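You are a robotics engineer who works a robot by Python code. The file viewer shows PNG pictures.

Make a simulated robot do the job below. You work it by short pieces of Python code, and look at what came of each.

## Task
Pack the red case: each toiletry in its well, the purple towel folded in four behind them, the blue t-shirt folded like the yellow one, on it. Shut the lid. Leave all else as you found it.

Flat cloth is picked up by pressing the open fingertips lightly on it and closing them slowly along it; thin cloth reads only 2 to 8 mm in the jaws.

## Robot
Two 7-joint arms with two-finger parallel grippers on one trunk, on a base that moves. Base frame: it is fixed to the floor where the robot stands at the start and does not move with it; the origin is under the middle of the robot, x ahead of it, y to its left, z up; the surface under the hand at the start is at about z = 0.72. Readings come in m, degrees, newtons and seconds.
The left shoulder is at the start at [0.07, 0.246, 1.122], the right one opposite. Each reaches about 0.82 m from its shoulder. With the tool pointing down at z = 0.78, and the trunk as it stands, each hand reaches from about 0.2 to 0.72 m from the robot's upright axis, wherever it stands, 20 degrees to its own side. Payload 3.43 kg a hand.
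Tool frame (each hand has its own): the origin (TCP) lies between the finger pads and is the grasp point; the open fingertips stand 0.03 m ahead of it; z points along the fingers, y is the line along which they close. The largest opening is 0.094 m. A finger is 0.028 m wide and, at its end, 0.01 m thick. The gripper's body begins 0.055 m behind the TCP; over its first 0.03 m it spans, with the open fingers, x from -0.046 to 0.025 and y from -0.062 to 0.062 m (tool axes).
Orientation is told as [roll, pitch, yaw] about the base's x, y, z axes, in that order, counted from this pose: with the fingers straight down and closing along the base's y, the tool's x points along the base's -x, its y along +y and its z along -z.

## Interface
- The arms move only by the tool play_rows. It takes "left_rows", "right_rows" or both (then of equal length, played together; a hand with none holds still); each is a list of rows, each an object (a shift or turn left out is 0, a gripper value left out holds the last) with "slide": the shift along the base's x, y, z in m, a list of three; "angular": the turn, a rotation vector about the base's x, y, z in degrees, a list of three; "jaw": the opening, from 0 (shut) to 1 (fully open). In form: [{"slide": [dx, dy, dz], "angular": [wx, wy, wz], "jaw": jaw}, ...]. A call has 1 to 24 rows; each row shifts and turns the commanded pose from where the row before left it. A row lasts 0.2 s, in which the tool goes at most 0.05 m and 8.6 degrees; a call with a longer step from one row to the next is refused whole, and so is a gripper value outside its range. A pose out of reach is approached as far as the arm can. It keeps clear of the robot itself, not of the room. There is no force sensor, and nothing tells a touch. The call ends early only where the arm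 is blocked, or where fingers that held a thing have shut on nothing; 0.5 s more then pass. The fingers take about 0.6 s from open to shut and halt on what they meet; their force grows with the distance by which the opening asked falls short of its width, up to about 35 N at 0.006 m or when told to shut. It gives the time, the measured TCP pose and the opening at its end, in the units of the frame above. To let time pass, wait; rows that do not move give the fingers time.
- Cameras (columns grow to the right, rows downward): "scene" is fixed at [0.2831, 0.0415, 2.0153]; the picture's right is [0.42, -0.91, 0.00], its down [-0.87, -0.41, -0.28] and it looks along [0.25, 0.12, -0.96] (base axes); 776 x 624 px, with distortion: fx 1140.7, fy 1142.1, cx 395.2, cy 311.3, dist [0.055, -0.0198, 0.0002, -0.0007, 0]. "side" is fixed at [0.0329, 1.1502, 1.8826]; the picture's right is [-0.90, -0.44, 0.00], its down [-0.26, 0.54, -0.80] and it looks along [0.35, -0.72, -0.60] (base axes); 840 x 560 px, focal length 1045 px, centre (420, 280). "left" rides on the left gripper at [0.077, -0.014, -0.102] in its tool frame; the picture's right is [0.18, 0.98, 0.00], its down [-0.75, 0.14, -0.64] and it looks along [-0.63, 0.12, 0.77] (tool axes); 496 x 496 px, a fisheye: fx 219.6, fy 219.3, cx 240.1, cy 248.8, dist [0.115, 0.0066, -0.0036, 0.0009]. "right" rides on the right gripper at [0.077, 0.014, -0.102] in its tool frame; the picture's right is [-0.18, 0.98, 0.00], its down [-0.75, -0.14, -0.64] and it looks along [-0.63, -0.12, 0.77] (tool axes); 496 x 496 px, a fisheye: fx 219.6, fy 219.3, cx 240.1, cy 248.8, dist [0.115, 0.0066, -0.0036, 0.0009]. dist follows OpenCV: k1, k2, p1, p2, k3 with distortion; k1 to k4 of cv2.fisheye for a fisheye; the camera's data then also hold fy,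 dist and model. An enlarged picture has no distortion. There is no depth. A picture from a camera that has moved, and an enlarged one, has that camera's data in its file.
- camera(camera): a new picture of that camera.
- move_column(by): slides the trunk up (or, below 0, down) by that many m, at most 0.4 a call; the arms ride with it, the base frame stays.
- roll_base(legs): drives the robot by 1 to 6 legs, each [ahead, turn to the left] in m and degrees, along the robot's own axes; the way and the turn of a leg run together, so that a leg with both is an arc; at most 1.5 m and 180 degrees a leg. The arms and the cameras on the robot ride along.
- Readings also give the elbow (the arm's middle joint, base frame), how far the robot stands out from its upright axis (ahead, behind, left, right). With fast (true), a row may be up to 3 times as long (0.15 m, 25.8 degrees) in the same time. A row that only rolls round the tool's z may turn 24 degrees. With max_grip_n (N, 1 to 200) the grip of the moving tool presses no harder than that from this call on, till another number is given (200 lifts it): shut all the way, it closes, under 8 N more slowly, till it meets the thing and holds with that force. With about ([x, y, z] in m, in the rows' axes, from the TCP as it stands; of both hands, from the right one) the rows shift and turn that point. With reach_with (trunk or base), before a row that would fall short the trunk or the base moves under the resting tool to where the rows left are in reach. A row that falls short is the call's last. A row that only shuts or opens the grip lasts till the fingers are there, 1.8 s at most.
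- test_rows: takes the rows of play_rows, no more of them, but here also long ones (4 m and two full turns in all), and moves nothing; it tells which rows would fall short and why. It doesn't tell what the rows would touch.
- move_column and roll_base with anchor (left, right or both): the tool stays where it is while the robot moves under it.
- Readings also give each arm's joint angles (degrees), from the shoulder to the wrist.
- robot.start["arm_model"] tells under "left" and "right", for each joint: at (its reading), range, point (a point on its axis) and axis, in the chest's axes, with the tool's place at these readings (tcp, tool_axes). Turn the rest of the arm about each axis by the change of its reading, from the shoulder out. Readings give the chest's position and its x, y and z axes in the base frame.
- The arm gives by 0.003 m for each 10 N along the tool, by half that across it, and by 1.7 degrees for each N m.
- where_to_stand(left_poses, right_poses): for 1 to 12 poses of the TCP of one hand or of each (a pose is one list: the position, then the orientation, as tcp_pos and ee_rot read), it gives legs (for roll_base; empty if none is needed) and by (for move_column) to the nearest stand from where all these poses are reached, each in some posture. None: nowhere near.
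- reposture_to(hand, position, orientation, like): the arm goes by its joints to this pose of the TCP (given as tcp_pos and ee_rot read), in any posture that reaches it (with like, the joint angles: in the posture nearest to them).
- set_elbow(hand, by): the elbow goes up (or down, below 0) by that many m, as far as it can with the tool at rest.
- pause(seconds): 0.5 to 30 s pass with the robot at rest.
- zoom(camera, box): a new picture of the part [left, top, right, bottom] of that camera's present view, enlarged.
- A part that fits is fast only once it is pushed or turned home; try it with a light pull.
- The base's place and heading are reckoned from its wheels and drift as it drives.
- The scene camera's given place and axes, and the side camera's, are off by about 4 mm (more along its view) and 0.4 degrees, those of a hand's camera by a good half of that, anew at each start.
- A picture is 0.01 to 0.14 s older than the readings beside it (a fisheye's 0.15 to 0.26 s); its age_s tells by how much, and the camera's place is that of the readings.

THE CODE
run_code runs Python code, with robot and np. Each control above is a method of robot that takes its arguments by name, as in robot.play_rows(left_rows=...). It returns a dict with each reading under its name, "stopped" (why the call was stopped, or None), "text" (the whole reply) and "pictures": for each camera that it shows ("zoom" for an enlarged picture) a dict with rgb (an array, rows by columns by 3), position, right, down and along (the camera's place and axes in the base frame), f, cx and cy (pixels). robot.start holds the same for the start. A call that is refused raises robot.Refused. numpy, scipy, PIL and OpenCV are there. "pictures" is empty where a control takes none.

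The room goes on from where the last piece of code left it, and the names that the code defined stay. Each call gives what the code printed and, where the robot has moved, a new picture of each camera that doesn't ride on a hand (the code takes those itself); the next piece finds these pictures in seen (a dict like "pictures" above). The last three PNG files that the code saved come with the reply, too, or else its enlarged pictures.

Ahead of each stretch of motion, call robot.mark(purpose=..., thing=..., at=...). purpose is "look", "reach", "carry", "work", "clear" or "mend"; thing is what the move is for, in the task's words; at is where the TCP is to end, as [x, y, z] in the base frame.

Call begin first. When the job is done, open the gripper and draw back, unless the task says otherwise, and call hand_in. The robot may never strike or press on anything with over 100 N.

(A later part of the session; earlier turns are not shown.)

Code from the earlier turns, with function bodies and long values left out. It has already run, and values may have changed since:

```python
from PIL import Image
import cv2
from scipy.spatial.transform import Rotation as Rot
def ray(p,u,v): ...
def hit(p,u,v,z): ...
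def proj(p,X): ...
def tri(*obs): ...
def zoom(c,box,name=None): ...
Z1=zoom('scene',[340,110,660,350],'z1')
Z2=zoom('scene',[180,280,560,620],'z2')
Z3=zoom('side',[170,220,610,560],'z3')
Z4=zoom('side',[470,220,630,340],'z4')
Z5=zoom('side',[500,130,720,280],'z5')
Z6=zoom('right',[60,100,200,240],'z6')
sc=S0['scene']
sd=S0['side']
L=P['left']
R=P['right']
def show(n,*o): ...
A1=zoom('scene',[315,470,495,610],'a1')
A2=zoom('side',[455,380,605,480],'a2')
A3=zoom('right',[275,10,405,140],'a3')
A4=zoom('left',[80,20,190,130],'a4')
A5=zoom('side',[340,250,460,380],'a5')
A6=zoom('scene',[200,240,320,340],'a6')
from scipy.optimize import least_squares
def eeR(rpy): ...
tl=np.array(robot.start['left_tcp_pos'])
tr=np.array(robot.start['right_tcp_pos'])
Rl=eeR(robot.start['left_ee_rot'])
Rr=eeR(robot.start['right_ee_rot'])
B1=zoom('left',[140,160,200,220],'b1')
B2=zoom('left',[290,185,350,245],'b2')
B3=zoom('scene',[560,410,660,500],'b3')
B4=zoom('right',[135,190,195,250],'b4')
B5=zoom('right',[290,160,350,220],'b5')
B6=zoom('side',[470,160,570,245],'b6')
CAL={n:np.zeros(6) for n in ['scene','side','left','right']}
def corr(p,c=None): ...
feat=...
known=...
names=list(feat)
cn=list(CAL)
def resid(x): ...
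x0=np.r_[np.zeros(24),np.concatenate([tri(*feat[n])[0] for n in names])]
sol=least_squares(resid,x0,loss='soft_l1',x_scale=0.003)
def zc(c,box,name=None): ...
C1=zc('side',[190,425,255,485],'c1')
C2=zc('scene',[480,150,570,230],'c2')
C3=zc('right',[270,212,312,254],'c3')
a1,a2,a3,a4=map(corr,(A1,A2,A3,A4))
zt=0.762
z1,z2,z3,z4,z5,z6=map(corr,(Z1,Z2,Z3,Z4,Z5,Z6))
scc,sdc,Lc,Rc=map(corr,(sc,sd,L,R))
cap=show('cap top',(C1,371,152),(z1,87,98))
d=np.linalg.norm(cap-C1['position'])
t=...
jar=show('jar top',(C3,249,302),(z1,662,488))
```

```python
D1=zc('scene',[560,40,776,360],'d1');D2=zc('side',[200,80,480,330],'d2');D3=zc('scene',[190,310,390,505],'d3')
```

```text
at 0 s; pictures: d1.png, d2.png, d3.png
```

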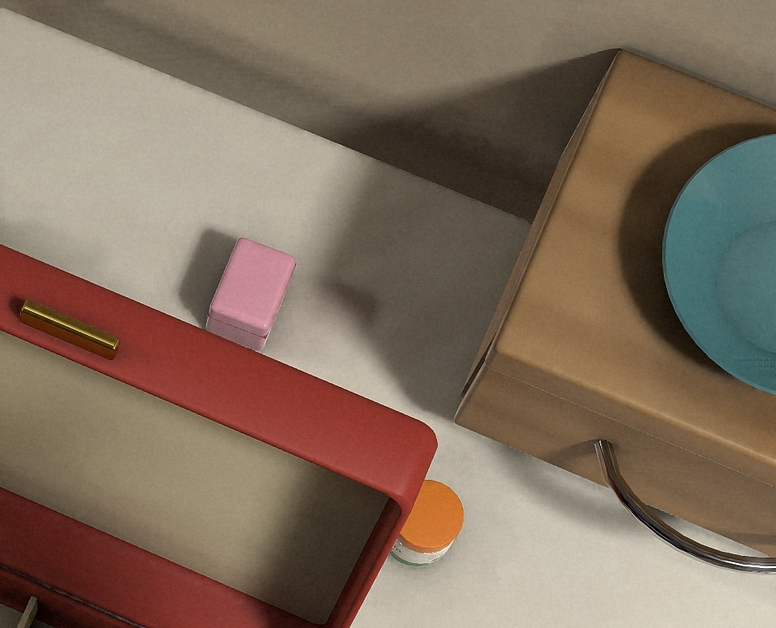

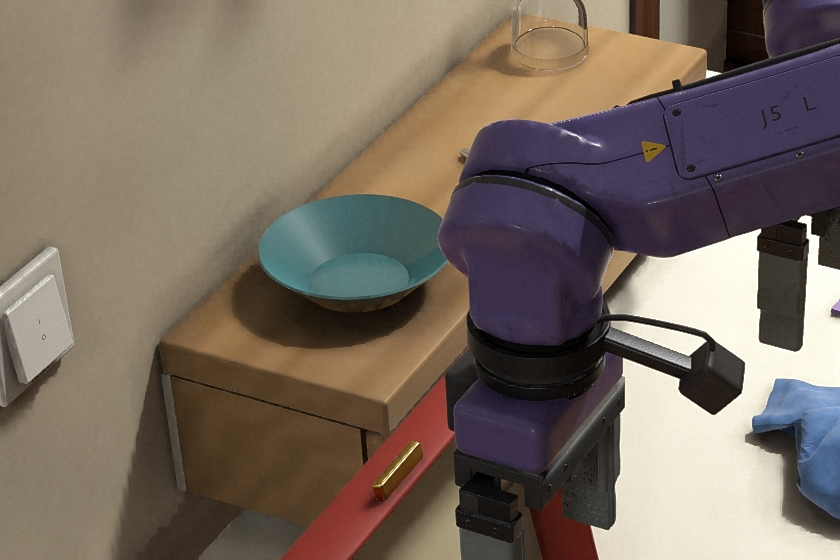

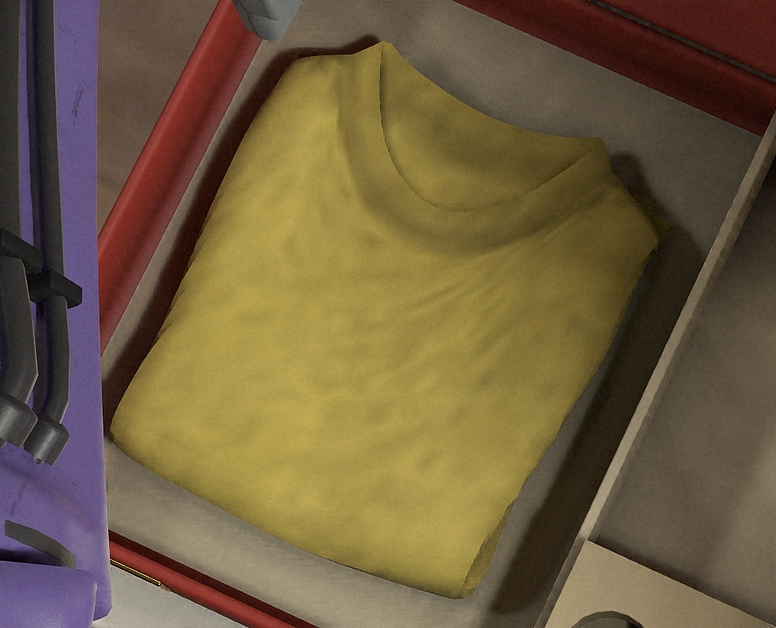

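```python
D4=zc('side',[345,450,515,560],'d4');D5=zc('left',[170,55,270,165],'d5');D6=zc('right',[375,45,465,155],'d6')
```

```text
at 0 s; pictures: d4.png, d5.png, d6.png
```

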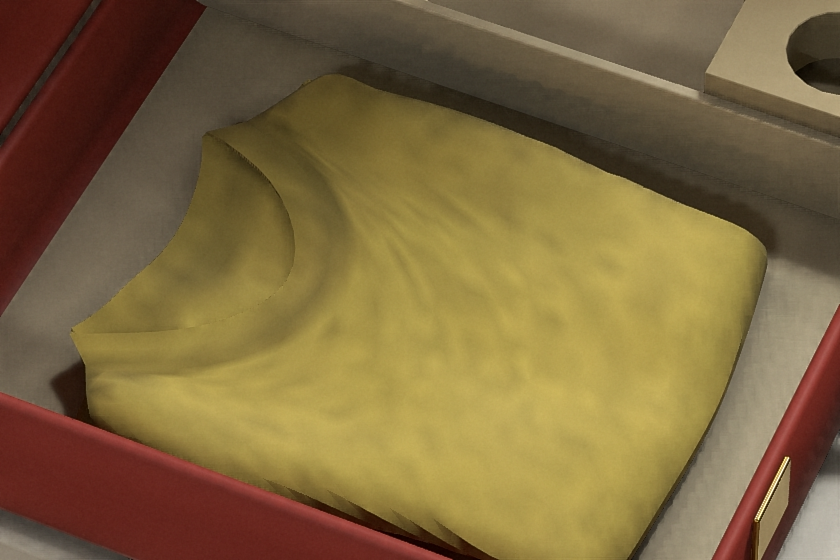

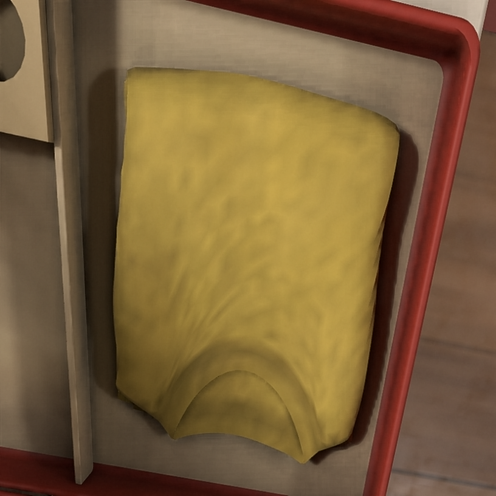

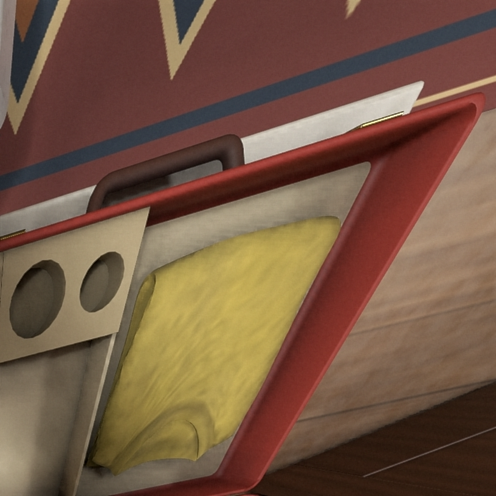

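```python
show('shelf top front corner',(D1,492,352),(D2,386,405));show('shelf top back',(D1,622,49),(D2,161,343))
print('shelf bottom',[hit(D1,455,420,z) for z in (.8,.82,.84)])
show('shelf bottom',(D1,455,420),(Rc,598/2,518/2))
show('collar L',(D3,386,41),(D4,72,330),(D5,305,463));show('collar R',(D3,600,139),(D4,204,134),(D5,174,438))
show('collar dip',(D3,455,210),(D4,294,255),(D5,243,371))
show('FRc',(D3,470,595),(D4,763,245),(D5,128,69))
show('FLc',(D3,112,435),(D5,397,124))
show('shR',(D3,657,240),(D4,330,75),(D5,117,385))
show('shL',(D3,297,58),(D5,353,437))
show('switch',(scc,633,2),(sdc,178,238))
for pose in ([0.7764,0.314,0.78,0,0,0],[0.7764,0.314,0.78,0,0,-90],[0.809,0.1365,0.775,0,0,-90]):
    print(robot.where_to_stand(left_poses=[pose])['text'])
```

```text
shelf top front corner [ 0.7695 -0.0037  0.897 ] [0.0005, 0.0005]
shelf top back [ 0.9636 -0.0018  0.8964] [0.0013, 0.0013]
shelf bottom [array([ 0.7637, -0.0045,  0.8   ]), array([ 0.7558, -0.0037,  0.82  ]), array([ 0.7479, -0.0029,  0.84  ])]
shelf bottom [ 0.7726 -0.0032  0.7745] [0.0026, 0.0026]
collar L [0.5422 0.3142 0.7377] [0.0007, 0.0002, 0.0008]
collar R [0.5437 0.2287 0.7338] [0.0003, 0.0005, 0.0007]
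collar dip [0.4963 0.2656 0.7403] [0.0028, 0.0012, 0.0038]
FRc [0.3773 0.1986 0.7352] [0.0013, 0.0005, 0.0016]
FLc [0.3725 0.3332 0.7504] [0.0006, 0.0006]
shR [0.5188 0.1936 0.7367] [0.0002, 0.0009, 0.001]
shL [0.5263 0.3444 0.7165] [0.001, 0.001]
switch [0.9691 0.1019 0.9479] [0.0022, 0.0022]
legs: [[0.225, 0.0]]
by: -0.1
legs: [[0.225, 0.0]]
by: -0.1
legs: [[0.3, 0.0]]
by: 0.0
at 0 s; pictures: scene, side
```

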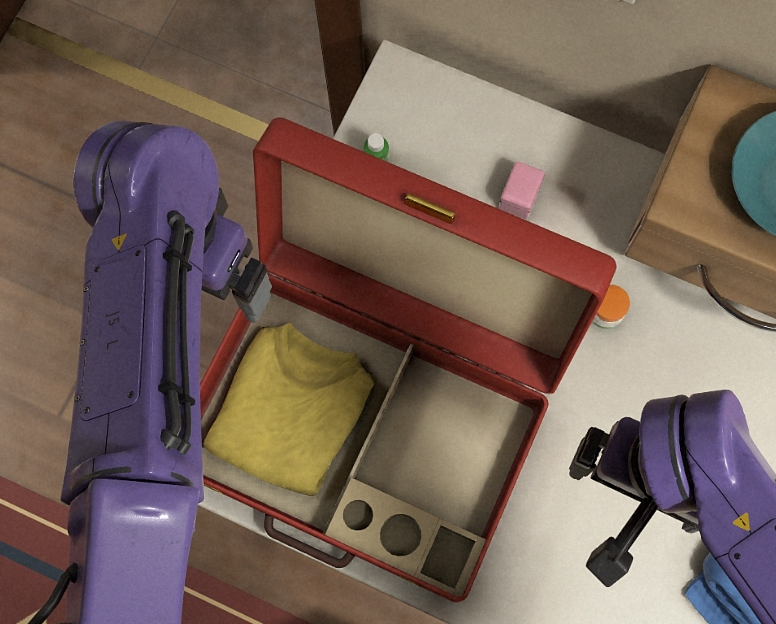

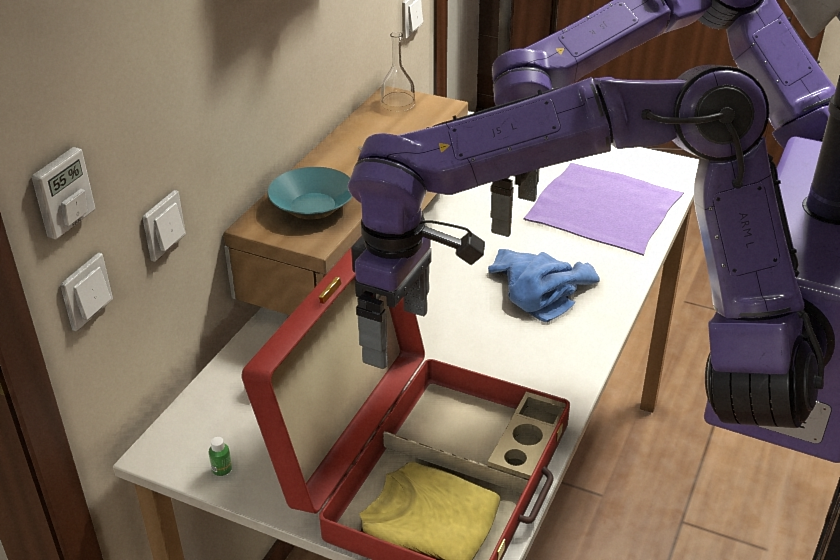

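```python
AM=robot.start['arm_model']
def fk(side,q):
    m=AM[side];Rr_=np.eye(3);t=np.zeros(3);pts=[];axs=[]
    for i in range(7):
        p=np.array(m['point'][i]);a=np.array(m['axis'][i]);a=a/np.linalg.norm(a)
        pts.append(Rr_@p+t);axs.append(Rr_@a)
        th=np.radians(q[i]-m['at'][i]);K=np.array([[0,-a[2],a[1]],[a[2],0,-a[0]],[-a[1],a[0],0]])
        Ri=np.eye(3)+np.sin(th)*K+(1-np.cos(th))*K@K
        t=t+Rr_@(p-Ri@p);Rr_=Rr_@Ri
    return Rr_@np.array(m['tcp'])+t,Rr_@np.array(m['tool_axes']).T,np.array(pts),np.array(axs)
def Rz(d): return Rot.from_euler('z',d,degrees=True).as_matrix()
def boxpts(lo,hi,step=0.012):
    g=[np.linspace(a,b,max(2,int(np.ceil((b-a)/step))+1)) for a,b in zip(lo,hi)]
    X=np.stack(np.meshgrid(*g,indexing='ij'),-1).reshape(-1,3)
    k=(np.isclose(X,lo)|np.isclose(X,hi)).any(1);return X[k]
def gripper_pts(side,w=0.094):
    h=w/2;cy=-0.014 if side=='left' else 0.014
    t=np.linspace(0,2*np.pi,12,endpoint=False)
    parts=[boxpts([-.014,h,0],[.014,h+.01,.03]),boxpts([-.014,-h-.01,0],[.014,-h,.03]),
    boxpts([-.016,h,-.07],[.016,h+.016,0]),boxpts([-.016,-h-.016,-.07],[.016,-h,0]),
    boxpts([-.025,-.05,-.105],[.025,.05,-.055]),boxpts([-.046,-.025,-.12],[-.025,.025,-.06]),
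    boxpts([.068,cy-.018,-.135],[.105,cy+.018,-.095]),boxpts([.03,cy-.012,-.135],[.07,cy+.012,-.115])]
    parts+=[np.c_[.037*np.cos(t),.037*np.sin(t),z+0*t] for z in(-.11,-.125,-.14,-.155)]
    return np.vstack(parts)
def arm_spheres(pts,axs):
    W=pts[5];f=axs[4]*np.sign(axs[4]@(W-pts[4]))
    S=[(*(W-f*s),0.047) for s in np.linspace(0.04,0.30,10)]+[(*W,0.055),(*pts[3],0.06),(*pts[6],0.04)]
    S+=[(*(pts[1]+(pts[3]-pts[1])*s),0.055) for s in np.linspace(0,0.8,6)]
    return np.array(S)
def overlay(p,pts=(),sph=(),name='o',scale=1,col=(0,255,0)):
    im=np.ascontiguousarray(cv2.resize(p['rgb'],None,fx=scale,fy=scale,interpolation=cv2.INTER_CUBIC))
    if len(pts):
        for u,v in proj(p,pts):
            if abs(u)<5000 and abs(v)<5000: cv2.circle(im,(int(round((u+.5)*scale-.5)),int(round((v+.5)*scale-.5))),1,col,-1)
    for s in sph:
        u,v=proj(p,s[:3])[0];d=(s[:3]-p['position'])@p['along'];cv2.circle(im,(int(u*scale),int(v*scale)),int(s[3]*p['f']/d*scale),(255,255,0),1)
    Image.fromarray(im).save(name+'.png')
ch=np.array(robot.start['chest position']);GP=[];SP=[]
for s in('left','right'):
    t_,R_,pts,axs=fk(s,robot.start[s+'_joint angles']);GP.append(gripper_pts(s)@R_.T+t_+ch);sp=arm_spheres(pts,axs);sp[:,:3]+=ch;SP.append(sp)
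overlay(scc,np.vstack(GP),np.vstack(SP),'o1',1.5);overlay(sdc,np.vstack(GP),np.vstack(SP),'o2',1.5)
E1=zc('left',[100,0,300,100],'e1')
print('chest corner',[hit(sdc,705,415,z) for z in (1.0,1.05,1.1)])
```

```text
chest corner [array([0.125 , 0.1956, 1.    ]), array([0.1199, 0.2496, 1.05  ]), array([0.1147, 0.3037, 1.1   ])]
at 0 s; pictures: o1.png, o2.png, e1.png
```

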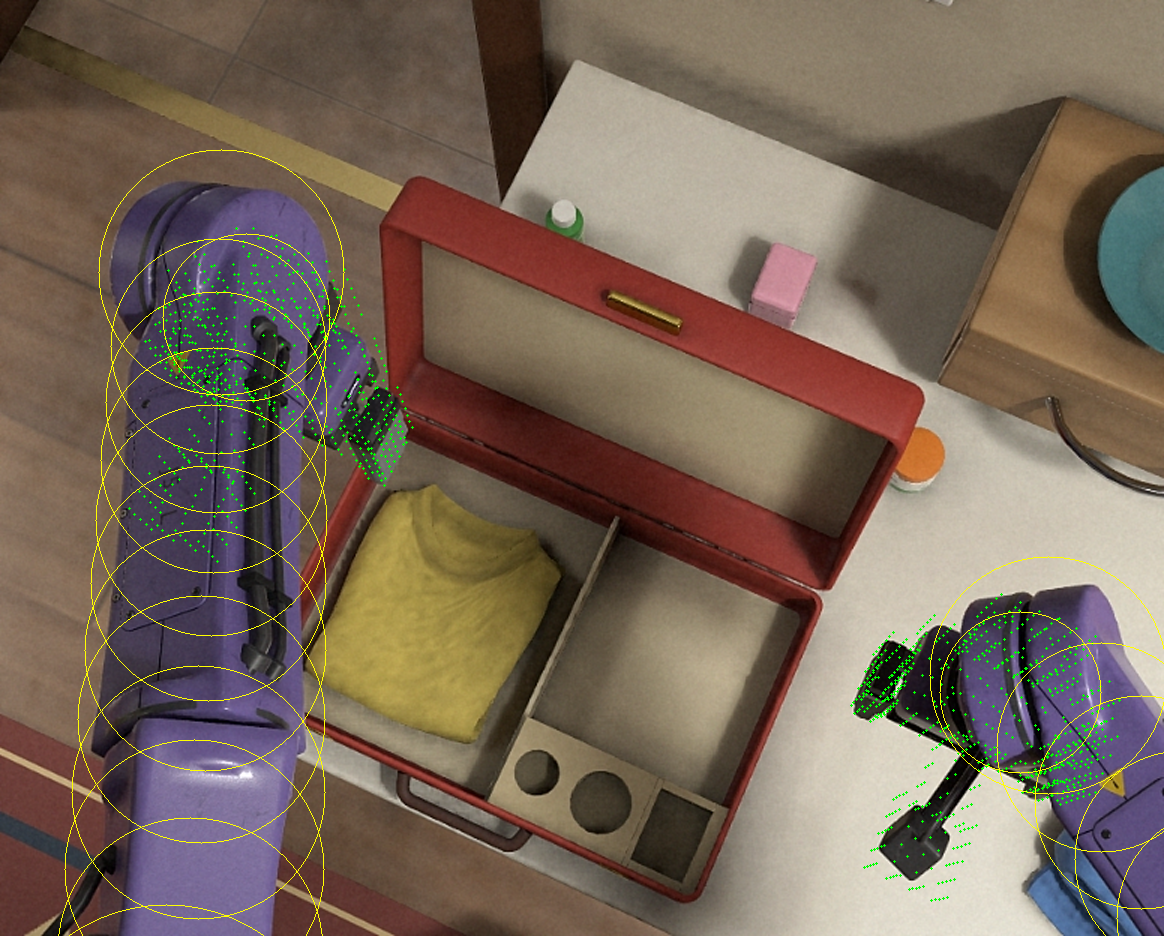

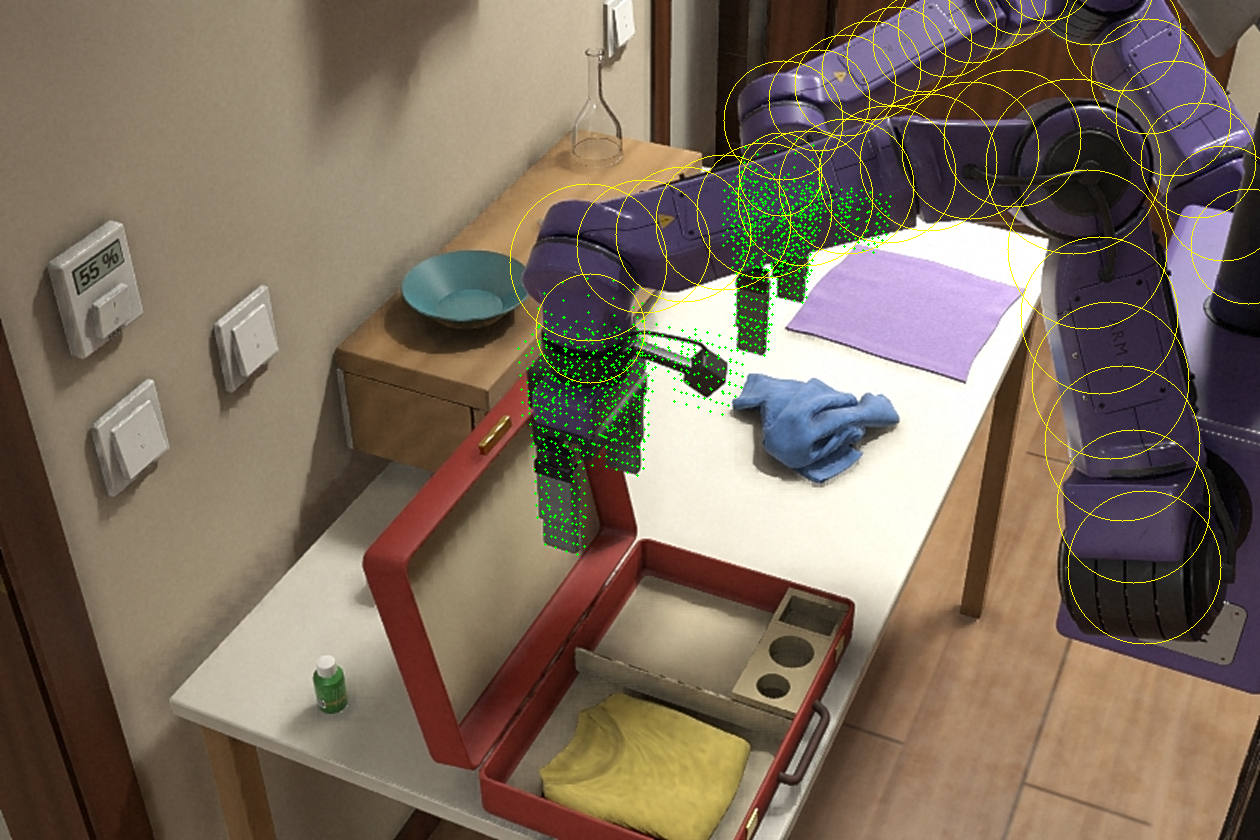

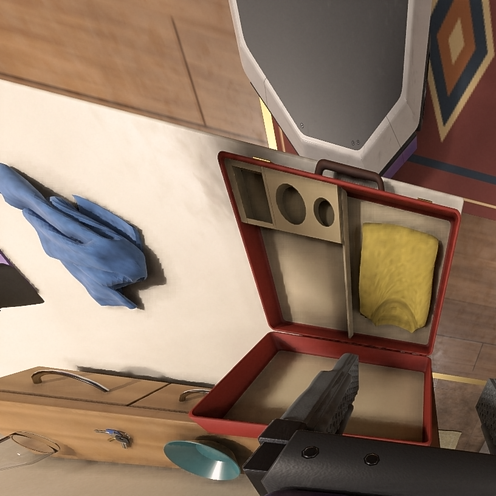

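```python
from scipy.interpolate import PchipInterpolator
ST={k:v for k,v in robot.start.items() if k not in('pictures','arm_model')}
TW=[np.eye(3),np.zeros(3)]   # odom -> world
def upd(r):
    for k,v in r.items():
        if k not in('pictures',): ST[k]=v
    return r
def pose(side): return TW[0]@np.array(ST[side+'_tcp_pos'])+TW[1],TW[0]@eeR(ST[side+'_ee_rot'])
def rpy(Rm): return Rot.from_matrix(Rm@np.diag([-1.,1,-1])).as_euler('xyz',degrees=True)
def ori(yaw,tilt=0,roll=0):
    # tilt>0: wrist leans to the camera's side; roll: about tool x
    return Rz(yaw)@Rot.from_euler('y',-tilt,degrees=True).as_matrix()@Rot.from_euler('x',roll,degrees=True).as_matrix()@np.diag([-1.,1,-1])
def sdbox(X,c,h,Rm=np.eye(3)):
    q=np.abs((X-c)@Rm)-h;return np.linalg.norm(np.maximum(q,0),axis=1)+np.minimum(q.max(1),0)
Rlid=Rot.from_euler('y',11.3,degrees=True).as_matrix()
OBS={'lid':(np.array([0.630,0.186,0.888]),np.array([0.024,0.181,0.129]),Rlid),
 'shelf':(np.array([0.867,-0.35,0.835]),np.array([0.098,0.348,0.063]),np.eye(3)),
 'handle':(np.array([0.755,-0.35,0.84]),np.array([0.017,0.29,0.012]),np.eye(3)),
 'bowl':(np.array([0.865,-0.125,0.92]),np.array([0.08,0.08,0.03]),np.eye(3)),
 'wall':(np.array([1.05,0,1]),np.array([0.10,2,2]),np.eye(3)),
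 'case':(np.array([0.461,0.184,0.745]),np.array([0.124,0.183,0.025]),np.eye(3)),
 'table':(np.array([0.62,-0.255,0.69]),np.array([0.31,0.63,0.03]),np.eye(3))}
def clear(X,r=0,skip=()):
    d={n:float((sdbox(X,*o)-r).min()) for n,o in OBS.items() if n not in skip};n=min(d,key=d.get);return round(d[n],4),n
lidpts=boxpts(-OBS['lid'][1],OBS['lid'][1],0.03)@Rlid.T+OBS['lid'][0]
overlay(z3,lidpts,name='o1');overlay(scc,lidpts,name='o2')
res=[]
for yaw in range(0,121,15):
  for tilt in (10,15,20,25,30):
    Rm=ori(yaw,tilt);tcp=np.array([0.7194,-0.0147,0.748])-Rm@[0,0,0.028]
    G=gripper_pts('right',0.062)@Rm.T+tcp
    c1=clear(G,skip=('table',));c2=clear((tcp+Rm@[0,0,-0.19])[None],0.055)
    res.append((min(c1[0],c2[0]),yaw,tilt,c1,c2))
for r in sorted(res,reverse=True)[:30]: print(r)
print(robot.test_rows(right_rows=[{'slide':[0.1,0,-0.1]}]))
```

```text
(0.0031, 30, 30, (0.0031, 'lid'), (0.0192, 'lid'))
(0.0022, 30, 25, (0.0022, 'lid'), (0.0108, 'lid'))
(-0.0004, 90, 10, (-0.0004, 'shelf'), (0.0118, 'bowl'))
(-0.0004, 30, 20, (-0.0004, 'handle'), (0.002, 'lid'))
(-0.0018, 45, 25, (-0.0018, 'handle'), (0.0298, 'lid'))
(-0.0026, 45, 20, (-0.0026, 'handle'), (0.0174, 'lid'))
(-0.0027, 45, 30, (-0.0027, 'handle'), (0.0418, 'lid'))
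(-0.0032, 45, 15, (-0.0032, 'handle'), (0.0056, 'lid'))
(-0.0032, 45, 10, (-0.0019, 'handle'), (-0.0032, 'lid'))
(-0.0055, 90, 15, (-0.0055, 'handle'), (0.0112, 'bowl'))
(-0.0057, 60, 20, (-0.0057, 'handle'), (0.0305, 'lid'))
(-0.0058, 60, 15, (-0.0058, 'handle'), (0.0171, 'lid'))
(-0.0064, 60, 25, (-0.0064, 'handle'), (0.0447, 'lid'))
(-0.0065, 60, 10, (-0.0065, 'handle'), (0.0057, 'lid'))
(-0.007, 75, 10, (-0.007, 'handle'), (0.0137, 'lid'))
(-0.0071, 30, 15, (-0.0003, 'handle'), (-0.0071, 'lid'))
(-0.0079, 60, 30, (-0.0079, 'handle'), (0.0561, 'shelf'))
(-0.0082, 90, 20, (-0.0082, 'handle'), (0.0107, 'bowl'))
(-0.01, 90, 30, (-0.01, 'handle'), (0.008, 'shelf'))
(-0.0103, 15, 30, (-0.0103, 'lid'), (-0.0071, 'lid'))
(-0.011, 105, 10, (-0.011, 'shelf'), (0.0022, 'bowl'))
(-0.011, 75, 15, (-0.011, 'handle'), (0.0257, 'bowl'))
(-0.0115, 75, 25, (-0.0115, 'handle'), (0.0325, 'shelf'))
(-0.0115, 15, 25, (-0.0101, 'lid'), (-0.0115, 'lid'))
(-0.0117, 75, 30, (-0.0117, 'handle'), (0.0319, 'shelf'))
(-0.0117, 75, 20, (-0.0117, 'handle'), (0.0299, 'bowl'))
(-0.0118, 90, 25, (-0.0118, 'handle'), (0.0106, 'bowl'))
(-0.0128, 30, 10, (0.0004, 'handle'), (-0.0128, 'lid'))
(-0.0139, 105, 15, (-0.0139, 'shelf'), (-0.0033, 'bowl'))
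(-0.016, 15, 20, (-0.0097, 'lid'), (-0.016, 'lid'))
{'stopped': None, 'text': 'every row is in reach', 'every row is in reach': '', 'pictures': {}}
at 0 s; pictures: scene, side, o1.png, o2.png
```

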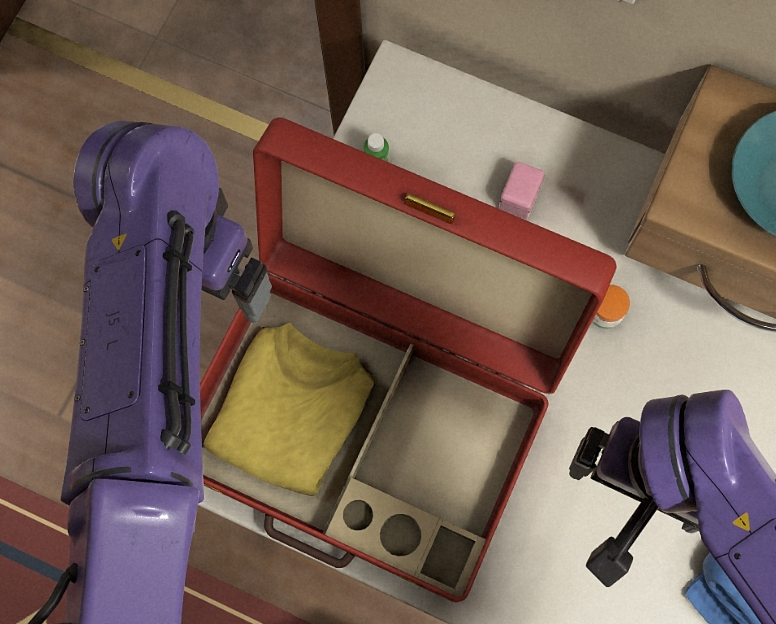

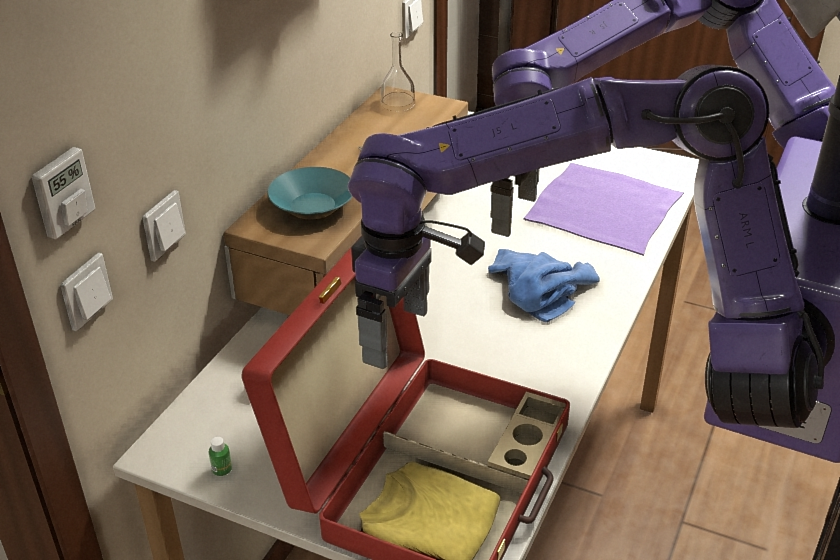

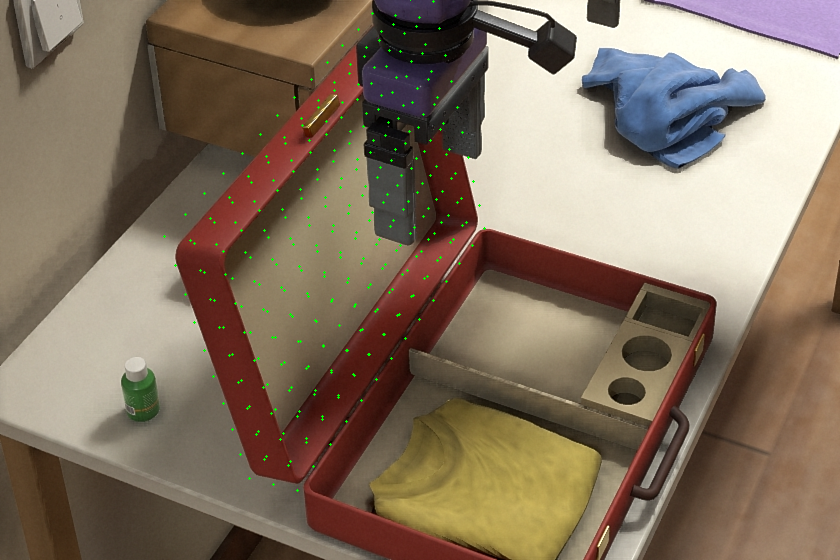

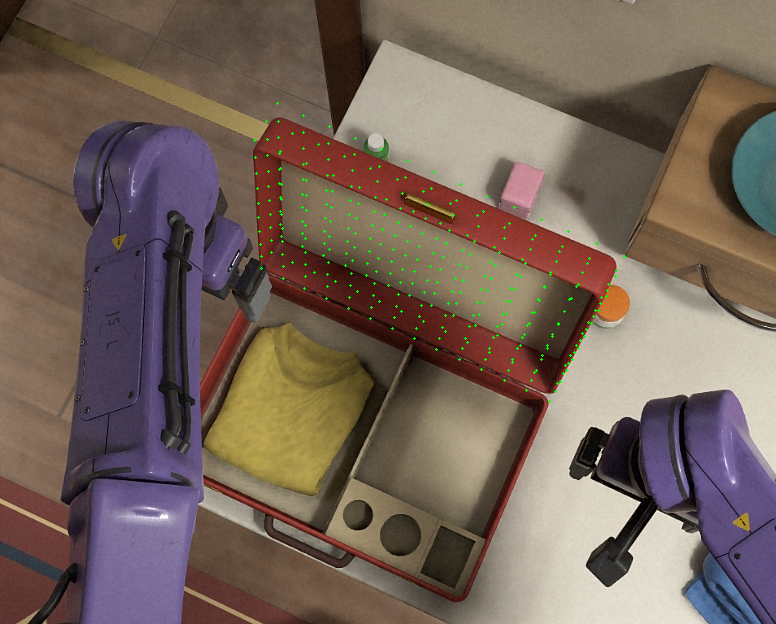

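```python
def hitx(p,u,v,x):
    o,d=ray(p,u,v);return o+d*(x-o[0])/d[0]
print('handle mount',hitx(D1,598,442,0.772));show('h',(D1,598,442),(Rc,530/2,563/2));show('apex',(D1,740,560),(Rc,470/2,549/2))
for uv in [(283,160),(365,165),(418,115),(432,20),(240,60)]: print('base',hit(E1,*uv,0.2),hit(E1,*uv,0.25),hit(E1,*uv,0.3))
OBS['lid']=(np.array([0.627,0.186,0.887]),np.array([0.023,0.181,0.128]),Rlid)
res=[]
for yaw in range(25,66,5):
  for tilt in (30,35,40,45):
    Rm=ori(yaw,tilt);tcp=np.array([0.7194,-0.0147,0.744])-Rm@[-0.012,0,0.03]
    G=gripper_pts('right',0.062)@Rm.T+tcp
    c1=clear(G,skip=('table',));c2=clear((tcp+Rm@[0,0,-0.19])[None],0.055)
    res.append((min(c1[0],c2[0]),yaw,tilt,c1,c2))
for r in sorted(res,reverse=True)[:22]: print(r)
print(ori(40,35))
for kw in [dict(left_poses=[[0.7764,0.314,0.78,0,0,-45]],right_poses=[[0.809,0.1365,0.775,0,0,3]]),dict(right_poses=[[0.809,0.1365,0.775,0,0,3]]),dict(right_poses=[[0.70,-0.03,0.775,*rpy(ori(40,35))],[0.36,0.08,0.80,*rpy(ori(40,35))]])]:
    print(robot.where_to_stand(**kw)['text'])
```

```text
handle mount [ 0.772  -0.0794  0.8346]
h [ 0.7768 -0.0836  0.8241] [0.0031, 0.0031]
apex [ 0.7475 -0.1624  0.8209] [0.0137, 0.0137]
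base [ 0.2506 -0.172   0.2   ] [ 0.2578 -0.1487  0.25  ] [ 0.2651 -0.1253  0.3   ]
base [0.2125 0.0893 0.2   ] [0.2217 0.0999 0.25  ] [0.2308 0.1105 0.3   ]
base [0.0901 0.2431 0.2   ] [0.1052 0.2462 0.25  ] [0.1203 0.2492 0.3   ]
base [-0.0494  0.2534  0.2   ] [-0.0275  0.256   0.25  ] [-0.0056  0.2586  0.3   ]
base [ 0.0946 -0.2429  0.2   ] [ 0.1095 -0.216   0.25  ] [ 0.1244 -0.1892  0.3   ]
(0.0237, 45, 45, (0.0237, 'lid'), (0.0807, 'lid'))
(0.0192, 50, 45, (0.0192, 'handle'), (0.0751, 'handle'))
(0.0187, 40, 45, (0.0187, 'lid'), (0.0706, 'lid'))
(0.0182, 45, 40, (0.0182, 'handle'), (0.0712, 'lid'))
(0.0173, 40, 40, (0.0173, 'lid'), (0.0615, 'lid'))
(0.0158, 40, 35, (0.0158, 'lid'), (0.0521, 'lid'))
(0.0135, 50, 40, (0.0135, 'handle'), (0.0719, 'handle'))
(0.0134, 35, 45, (0.0134, 'lid'), (0.0604, 'lid'))
(0.0133, 55, 45, (0.0133, 'handle'), (0.0643, 'handle'))
(0.0124, 35, 40, (0.0124, 'lid'), (0.0516, 'lid'))
(0.0123, 45, 35, (0.0123, 'handle'), (0.0609, 'lid'))
(0.0111, 40, 30, (0.0111, 'handle'), (0.0421, 'lid'))
(0.0109, 35, 35, (0.0109, 'lid'), (0.0427, 'lid'))
(0.009, 35, 30, (0.009, 'lid'), (0.0338, 'lid'))
(0.0088, 30, 45, (0.0088, 'lid'), (0.0501, 'lid'))
(0.0084, 50, 35, (0.0084, 'handle'), (0.0689, 'lid'))
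(0.0078, 60, 45, (0.0078, 'handle'), (0.0529, 'handle'))
(0.0075, 55, 40, (0.0075, 'handle'), (0.0625, 'handle'))
(0.0071, 30, 40, (0.0071, 'lid'), (0.0417, 'lid'))
(0.0066, 45, 30, (0.0066, 'handle'), (0.0498, 'lid'))
(0.0059, 30, 35, (0.0059, 'lid'), (0.0331, 'lid'))
(0.0045, 30, 30, (0.0045, 'lid'), (0.0249, 'lid'))
[[-0.6275 -0.6428  0.4394]
 [-0.5265  0.766   0.3687]
 [-0.5736  0.     -0.8192]]
legs: [[0.3, 0.0], [0.0, 15.0]]
by: -0.1
legs: [[0.15, 0.0], [0.0, 60.0]]
by: 0.0
legs: [[0.075, 0.0]]
by: -0.1
at 0 s; pictures: scene, side
```

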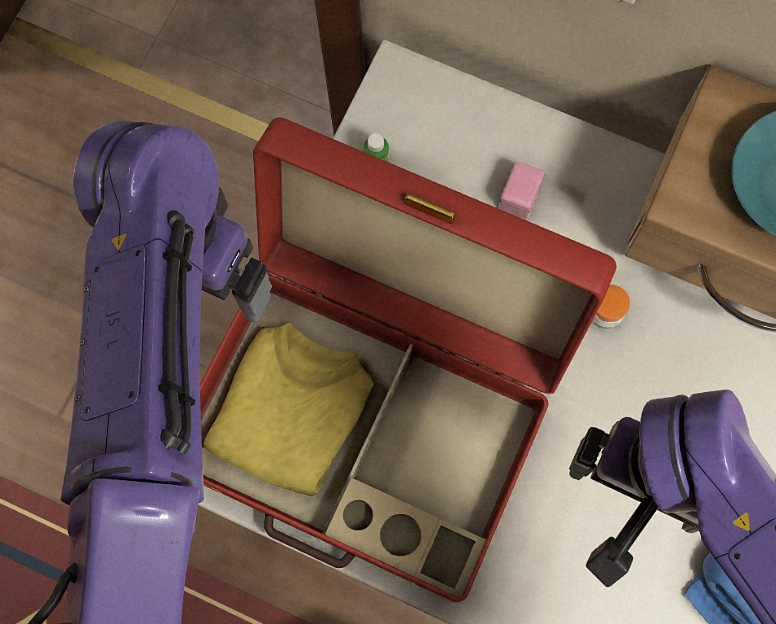

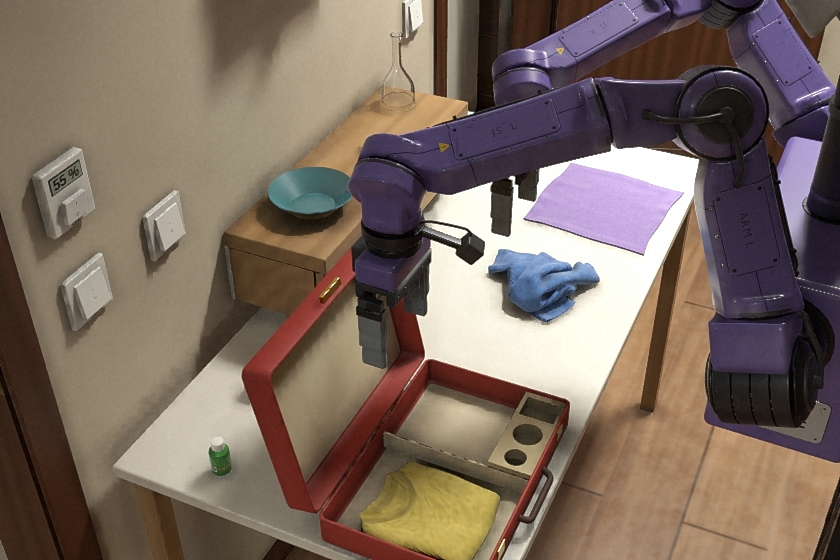

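```python
CMD={}
JAW={'left':1.0,'right':1.0}
def plan(keys,v=0.04,w=6.5,ease=True):
    """keys: list of dicts: left/right=(pos,R or None,jaw width m or None), optional n (rows) or v. World frame."""
    sides=[s for s in('left','right') if any(s in k for k in keys)]
    K={}
    for s in sides:
        p,Rm=CMD.get(s) or pose(s);j=JAW[s];K[s]=[(p,Rm,j)]
        for k in keys:
            if s in k:
                a=list(k[s])+[None]*3
                p=np.array(a[0],float) if a[0] is not None else p;Rm=a[1] if a[1] is not None else Rm;j=min(1,a[2]/0.094) if a[2] is not None else j
            K[s].append((p,Rm,j))
    dur=[]
    for i,k in enumerate(keys):
        d=max(max(np.linalg.norm(K[s][i+1][0]-K[s][i][0])/k.get('v',v),np.degrees(Rot.from_matrix(K[s][i+1][1]@K[s][i][1].T).magnitude())/k.get('w',w)) for s in sides)
        dur.append(k.get('n') or max(d,0.7))
    sc_=1.0
    for it in range(40):
        T=np.r_[0,np.cumsum(dur)]*sc_;N=int(np.ceil(T[-1]-1e-6));T=T*N/T[-1];out={};poses={};ok=True
        for s in sides:
            R0=K[s][0][1];Y=np.array([np.r_[p,Rot.from_matrix(Rm@R0.T).as_rotvec(),j] for p,Rm,j in K[s]])
            f=PchipInterpolator(np.r_[-1,T,T[-1]+1],np.vstack([Y[0],Y,Y[-1]])) if ease else (lambda t,Y=Y:np.stack([np.interp(t,T,Y[:,c]) for c in range(7)],1))
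            Z=f(np.arange(N+1));Rs=Rot.from_rotvec(Z[:,3:6]);rows=[]
            for i in range(N):
                dp=TW[0].T@(Z[i+1,:3]-Z[i,:3]);dr=TW[0].T@(Rs[i+1]*Rs[i].inv()).as_rotvec(degrees=True)
                if np.linalg.norm(dp)>0.0495 or np.linalg.norm(dr)>8.5: ok=False
                rows.append({'slide':dp.tolist(),'angular':dr.tolist(),'jaw':float(np.clip(Z[i+1,6],0,1))})
            out[s]=rows;poses[s]=[(Z[i,:3],Rs[i].as_matrix()@R0,Z[i,6]) for i in range(N+1)]
        if ok: break
        sc_*=1.05
    return dict(rows=out,poses=poses,N=N)
def check(pl,skip=(),test=True):
    for s,ps in pl['poses'].items():
        c=[]
        for i,(p,Rm,j) in enumerate(ps):
            c.append((*clear(gripper_pts(s,j*0.094)@Rm.T+p,skip=skip),i));c.append((*clear((p+Rm@[0,0,-.19])[None],0.055,skip=skip),i,'wrist'))
        print(s,'N',pl['N'],'min clear',min(c,key=lambda a:a[0]))
    if test:
        rows={}
        for s,rr in pl['rows'].items():
            if len(rr)<=24: rows[s+'_rows']=rr
            else:
                idx=np.round(np.linspace(0,len(rr),25)).astype(int);ps=pl['poses'][s]
                rows[s+'_rows']=[{'slide':(TW[0].T@(ps[b][0]-ps[a][0])).tolist(),'angular':(TW[0].T@Rot.from_matrix(ps[b][1]@ps[a][1].T).as_rotvec(degrees=True)).tolist()} for a,b in zip(idx[:-1],idx[1:])]
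        print(robot.test_rows(**rows)['text'])
def status():
    for s in('left','right'):
        p,Rm=pose(s);print(s,p,np.round(rpy(Rm),1),'w',ST[s+'_width'],'elbow',ST[s+'_elbow'],'q',ST[s+'_joint angles'])
    print('t',ST['time_s'],'base',ST['robot x, y, heading'],'chest',ST['chest position'])
def run(pl,quiet=False,**kw):
    N=pl['N'];nc=int(np.ceil(N/24));b=np.round(np.linspace(0,N,nc+1)).astype(int)
    for a,e in zip(b[:-1],b[1:]):
        r=upd(robot.play_rows(**{s+'_rows':rr[a:e] for s,rr in pl['rows'].items()},**kw))
        for s in pl['rows']: CMD[s]=pl['poses'][s][e][:2];JAW[s]=float(pl['poses'][s][e][2])
        if r['stopped']:
            print('STOPPED',r['stopped']);print(r['text']);CMD.clear();return False
    for s in pl['rows']:
        p,Rm=pose(s);err=p-CMD[s][0]
        if not quiet or np.linalg.norm(err)>0.003: print(s,'err',err,'ang',round(np.degrees(Rot.from_matrix(Rm@CMD[s][1].T).magnitude()),2),'w',ST[s+'_width'])
    if not quiet: status()
    return True
def grip(w,sides,force=None):
    kw={} if force is None else {'max_grip_n':force}
    r=upd(robot.play_rows(**{s+'_rows':[{'jaw':min(1,w/0.094)}] for s in sides},**kw))
    for s in sides: JAW[s]=min(1,w/0.094)
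    print('grip',r['stopped'],[ST[s+'_width'] for s in sides])
def toW(p):
    if p['cam'] in('left','right'):
        q=dict(p);q['position']=TW[0]@p['position']+TW[1]
        for k in('right','down','along'): q[k]=TW[0]@p[k]
        return q
    return p
def cam(c,name=None,scale=2):
    p=robot.camera(camera=c)['pictures'][c];p['cam']=c
    if name: Image.fromarray(p['rgb']).resize((p['rgb'].shape[1]*scale,p['rgb'].shape[0]*scale),Image.LANCZOS).save(name+'.png')
    return toW(corr(p))
def zc(c,box,name=None):
    p=zoom(c,[int(b) for b in box],name);p['cam']=c;return toW(corr(p))
def zat(c,X,half,name=None):
    p=cam(c);u,v=proj(p,X)[0];H,W=p['rgb'].shape[:2];hw=half*W/H
    u=np.clip(u,hw,W-hw);v=np.clip(v,half,H-half)
    return zc(c,[u-hw,v-half,u+hw,v+half],name)
def mark(purpose,thing,at): robot.mark(purpose=purpose,thing=thing,at=[float(a) for a in TW[0].T@(np.array(at)-TW[1])])
Rj=ori(43,40);hd=Rz(43)@[1,0,0]
gj=np.array([0.7194,-0.0147,0.7437])-0.003*hd-Rj@[0.014,0,0.03]
pre=gj-Rj@[0,0,0.055]
print(gj,pre)
pl=plan([{'right':([0.58,-0.105,0.92],ori(28,26),0.07)},{'right':(pre,Rj,0.062)}])
check(pl)
pw=np.array([0.3771,0.0918,0.742])+gj-np.array([0.7194,-0.0147,0.72]);print(pw)
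check(plan([{'right':([0.58,-0.105,0.92],ori(28,26),0.07)},{'right':(pre,Rj,0.062)},{'right':(gj,)},{'right':(pre,)},{'right':([0.52,-0.07,0.86],)},{'right':(pw+[0,0,0.06],)},{'right':(pw,)}]),skip=('case',))
```

```text
[ 0.7109 -0.0226  0.7757] [ 0.6851 -0.0467  0.8178]
right N 11 min clear (0.0119, 'handle', 11)
right hand would fall short: row 10, 11 (row 10: joint 7 at its end (1 is at the shoulder); short by 0.023 m and 3.0 degrees; another posture of the arm reaches the last pose; with reach_with the robot looks for a place from which the rows are in reach)
[0.3686 0.0839 0.7977]
right N 27 min clear (0.0063, 'handle', 13)
right hand would fall short: row 9, 10, 11, 12, 13 (row 9: joint 7 at its end (1 is at the shoulder); short by 0.009 m and 1.0 degrees; another posture of the arm reaches the last pose; with reach_with the robot looks for a place from which the rows are in reach)
at 0 s; pictures: scene, side
```

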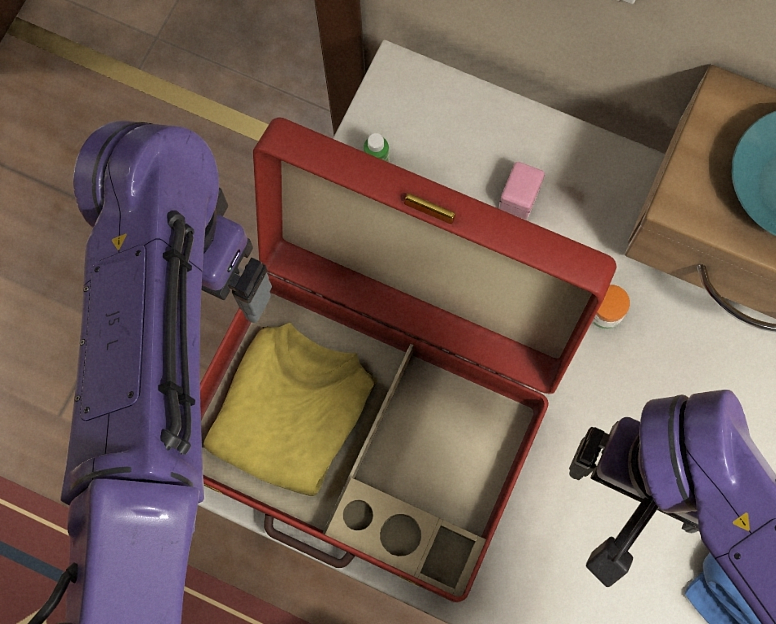

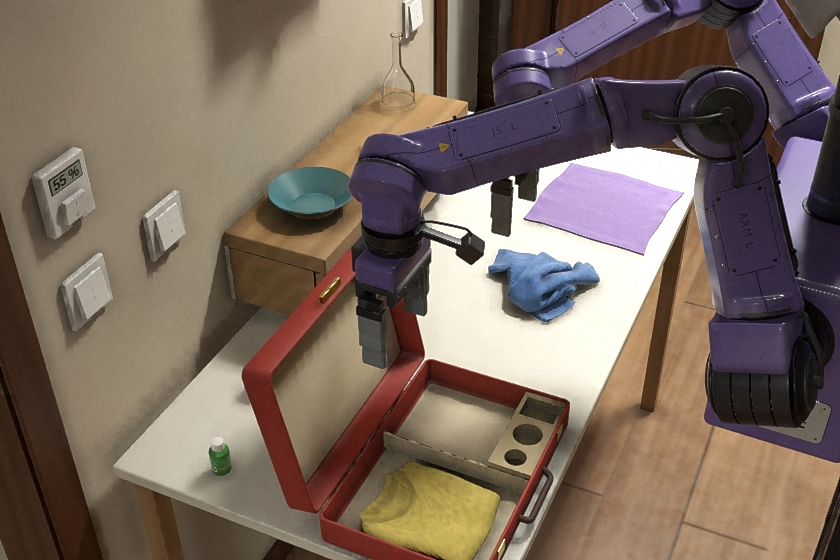

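```python
def chest(base=None):
    if base is None:
        return TW[0]@np.array(ST['chest position'])+TW[1],TW[0]@np.array(ST['chest axes']).T
    return np.array([base[0],base[1],base[3]]),Rz(base[2])
def ik(side,p,Rm,q0,base=None,elbow=None,wq=0.002):
    c,Rc_=chest(base);pl_=Rc_.T@(np.array(p)-c);Rl_=Rc_.T@Rm;rg=np.array(AM[side]['range'])
    q0=np.clip(q0,rg[:,0]+.1,rg[:,1]-.1)
    def f(q):
        t,R_,pts,ax=fk(side,q);r=np.r_[(t-pl_)*100,Rot.from_matrix(R_@Rl_.T).as_rotvec()*20,np.radians(q-q0)*wq]
        if elbow is not None: r=np.r_[r,(pts[3]-Rc_.T@(np.array(elbow)-c))*0.3]
        return r
    s=least_squares(f,q0,bounds=(rg[:,0],rg[:,1]),x_scale=30,max_nfev=80)
    t,R_,pts,ax=fk(side,s.x);sp=arm_spheres(pts,ax);sp[:,:3]=sp[:,:3]@Rc_.T+c
    return s.x,np.linalg.norm(s.fun[:6])/100,Rc_@pts[3]+c,sp
rng=np.random.default_rng(0)
def allik(side,p,Rm,base=None,elbow=None,n=14):
    out=[];rg=np.array(AM[side]['range'])
    for i in range(n):
        q0=np.r_[np.array(ST[side+'_joint angles'][:4])+rng.normal(0,25,4),rng.uniform(rg[4:,0],rg[4:,1])*.9]
        q,e,el,sp=ik(side,p,Rm,q0,base,elbow)
        if e<0.002 and not any(np.abs(q-o[0]).max()<12 for o in out): out.append((q,el,clear(sp[:,:3],sp[:,3])))
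    for o in out: print('  ',np.round(o[0]),o[1],o[2])
    return out
for nm,p,Rm,el in [('start',tr,Rr,[0.25,-0.45,1.2]),('jar',gj,Rj,[0.35,-0.4,1.2]),('well',pw,Rj,[0.3,-0.4,1.15]),('down',[0.5,-0.15,0.75],ori(0),[0.25,-0.45,1.2])]:
    print(nm);allik('right',p,Rm,elbow=el)
print('box');allik('right',[0.809,0.1365,0.777],ori(3),base=(0.3,0.03,12,1.22),elbow=[0.6,-0.1,1.5])
print('bottle');allik('left',[0.7764,0.314,0.777],ori(-45),base=(0.3,0.03,12,1.22),elbow=[0.6,0.4,1.5])
```

```text
start
   [130.  27.  61.  98. -27. -94.  87.] [ 0.2857 -0.3547  1.2849] (0.1996, 'lid')
   [147.  14.  40.  98. -12. -78.  67.] [ 0.2461 -0.2982  1.3482] (0.1996, 'lid')
   [ 120.   31.   73.   98.   82.  104. -150.] [ 0.3028 -0.3704  1.2453] (0.1996, 'lid')
   [ 113.   32.   82.   98.  -34. -111.  101.] [ 0.3123 -0.3756  1.2188] (0.1996, 'lid')
jar
   [ 87.   2.  43.  42. -25. -23. -25.] [ 0.3584 -0.2361  1.0841] (0.0467, 'lid')
   [ 84.   4.  51.  42. 129.  25. 149.] [ 0.3572 -0.2445  1.0749] (0.0467, 'lid')
   [ 84.   4.  51.  42. -38. -25. -18.] [ 0.3572 -0.2444  1.075 ] (0.0467, 'lid')
   [ 74.   9.  79.  42.  91.  35. 156.] [ 0.3484 -0.2618  1.0387] (0.0467, 'lid')
   [  92.   -7.   18.   42. -164.   22.  116.] [ 0.357  -0.2011  1.1048] (0.0467, 'lid')
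well
   [  86.   14.   61.  119.    8.   67. -109.] [ 0.3556 -0.2919  1.0894] (0.0949, 'case')
   [  85.   15.   62.  119. -136.  -68.  106.] [ 0.354  -0.2956  1.0824] (0.0949, 'case')
   [ 98.   6.  52. 119.  11.  60. -93.] [ 0.3601 -0.2553  1.145 ] (0.0949, 'case')
down
   [  99.   27.   47.   92.   83.   60. -138.] [ 0.3371 -0.3594  1.1458] (0.125, 'table')
   [ 30.  22. 141.  92. -10. 128. 172.] [ 0.2258 -0.3383  0.8944] (0.1167, 'table')
   [108.  17.  33.  92. -53. -47.  66.] [ 0.3449 -0.3172  1.1864] (0.125, 'table')
   [ 118.  -20.   -1.   92. -164.   31.  168.] [ 0.3238 -0.1481  1.2259] (0.125, 'table')
   [114.   7.  21.  92. -36. -37.  53.] [ 0.3455 -0.2685  1.2135] (0.125, 'table')
   [116.   1.  16.  92. -23. -33.  43.] [ 0.3432 -0.241   1.2226] (0.125, 'table')
box
   [ 96. -23.  11.  60.  -4. -43.  56.] [ 0.6549 -0.0252  1.2177] (0.0555, 'lid')
   [  94.  -18.   19.   60.  139.   45. -139.] [ 0.6666 -0.0426  1.2127] (0.0587, 'lid')
   [  96.  -23.   11.   60.  154.   43. -146.] [ 0.6549 -0.0252  1.2177] (0.0555, 'lid')
   [ 87.  -6.  40.  60. -47. -55.  79.] [ 0.6877 -0.0891  1.184 ] (0.0617, 'lid')
bottle
   [ 103.  -16.   -7.   77. -164.   31.  108.] [0.6058 0.2674 1.2524] (0.0279, 'lid')
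   [102.   1.  12.  77. 144.  32. 141.] [0.6003 0.3447 1.2512] (0.0266, 'lid')
   [102.   1.  12.  77. -19. -32. -23.] [0.6003 0.3448 1.2512] (0.0266, 'lid')
at 0 s; pictures: none, as the robot has not moved
```

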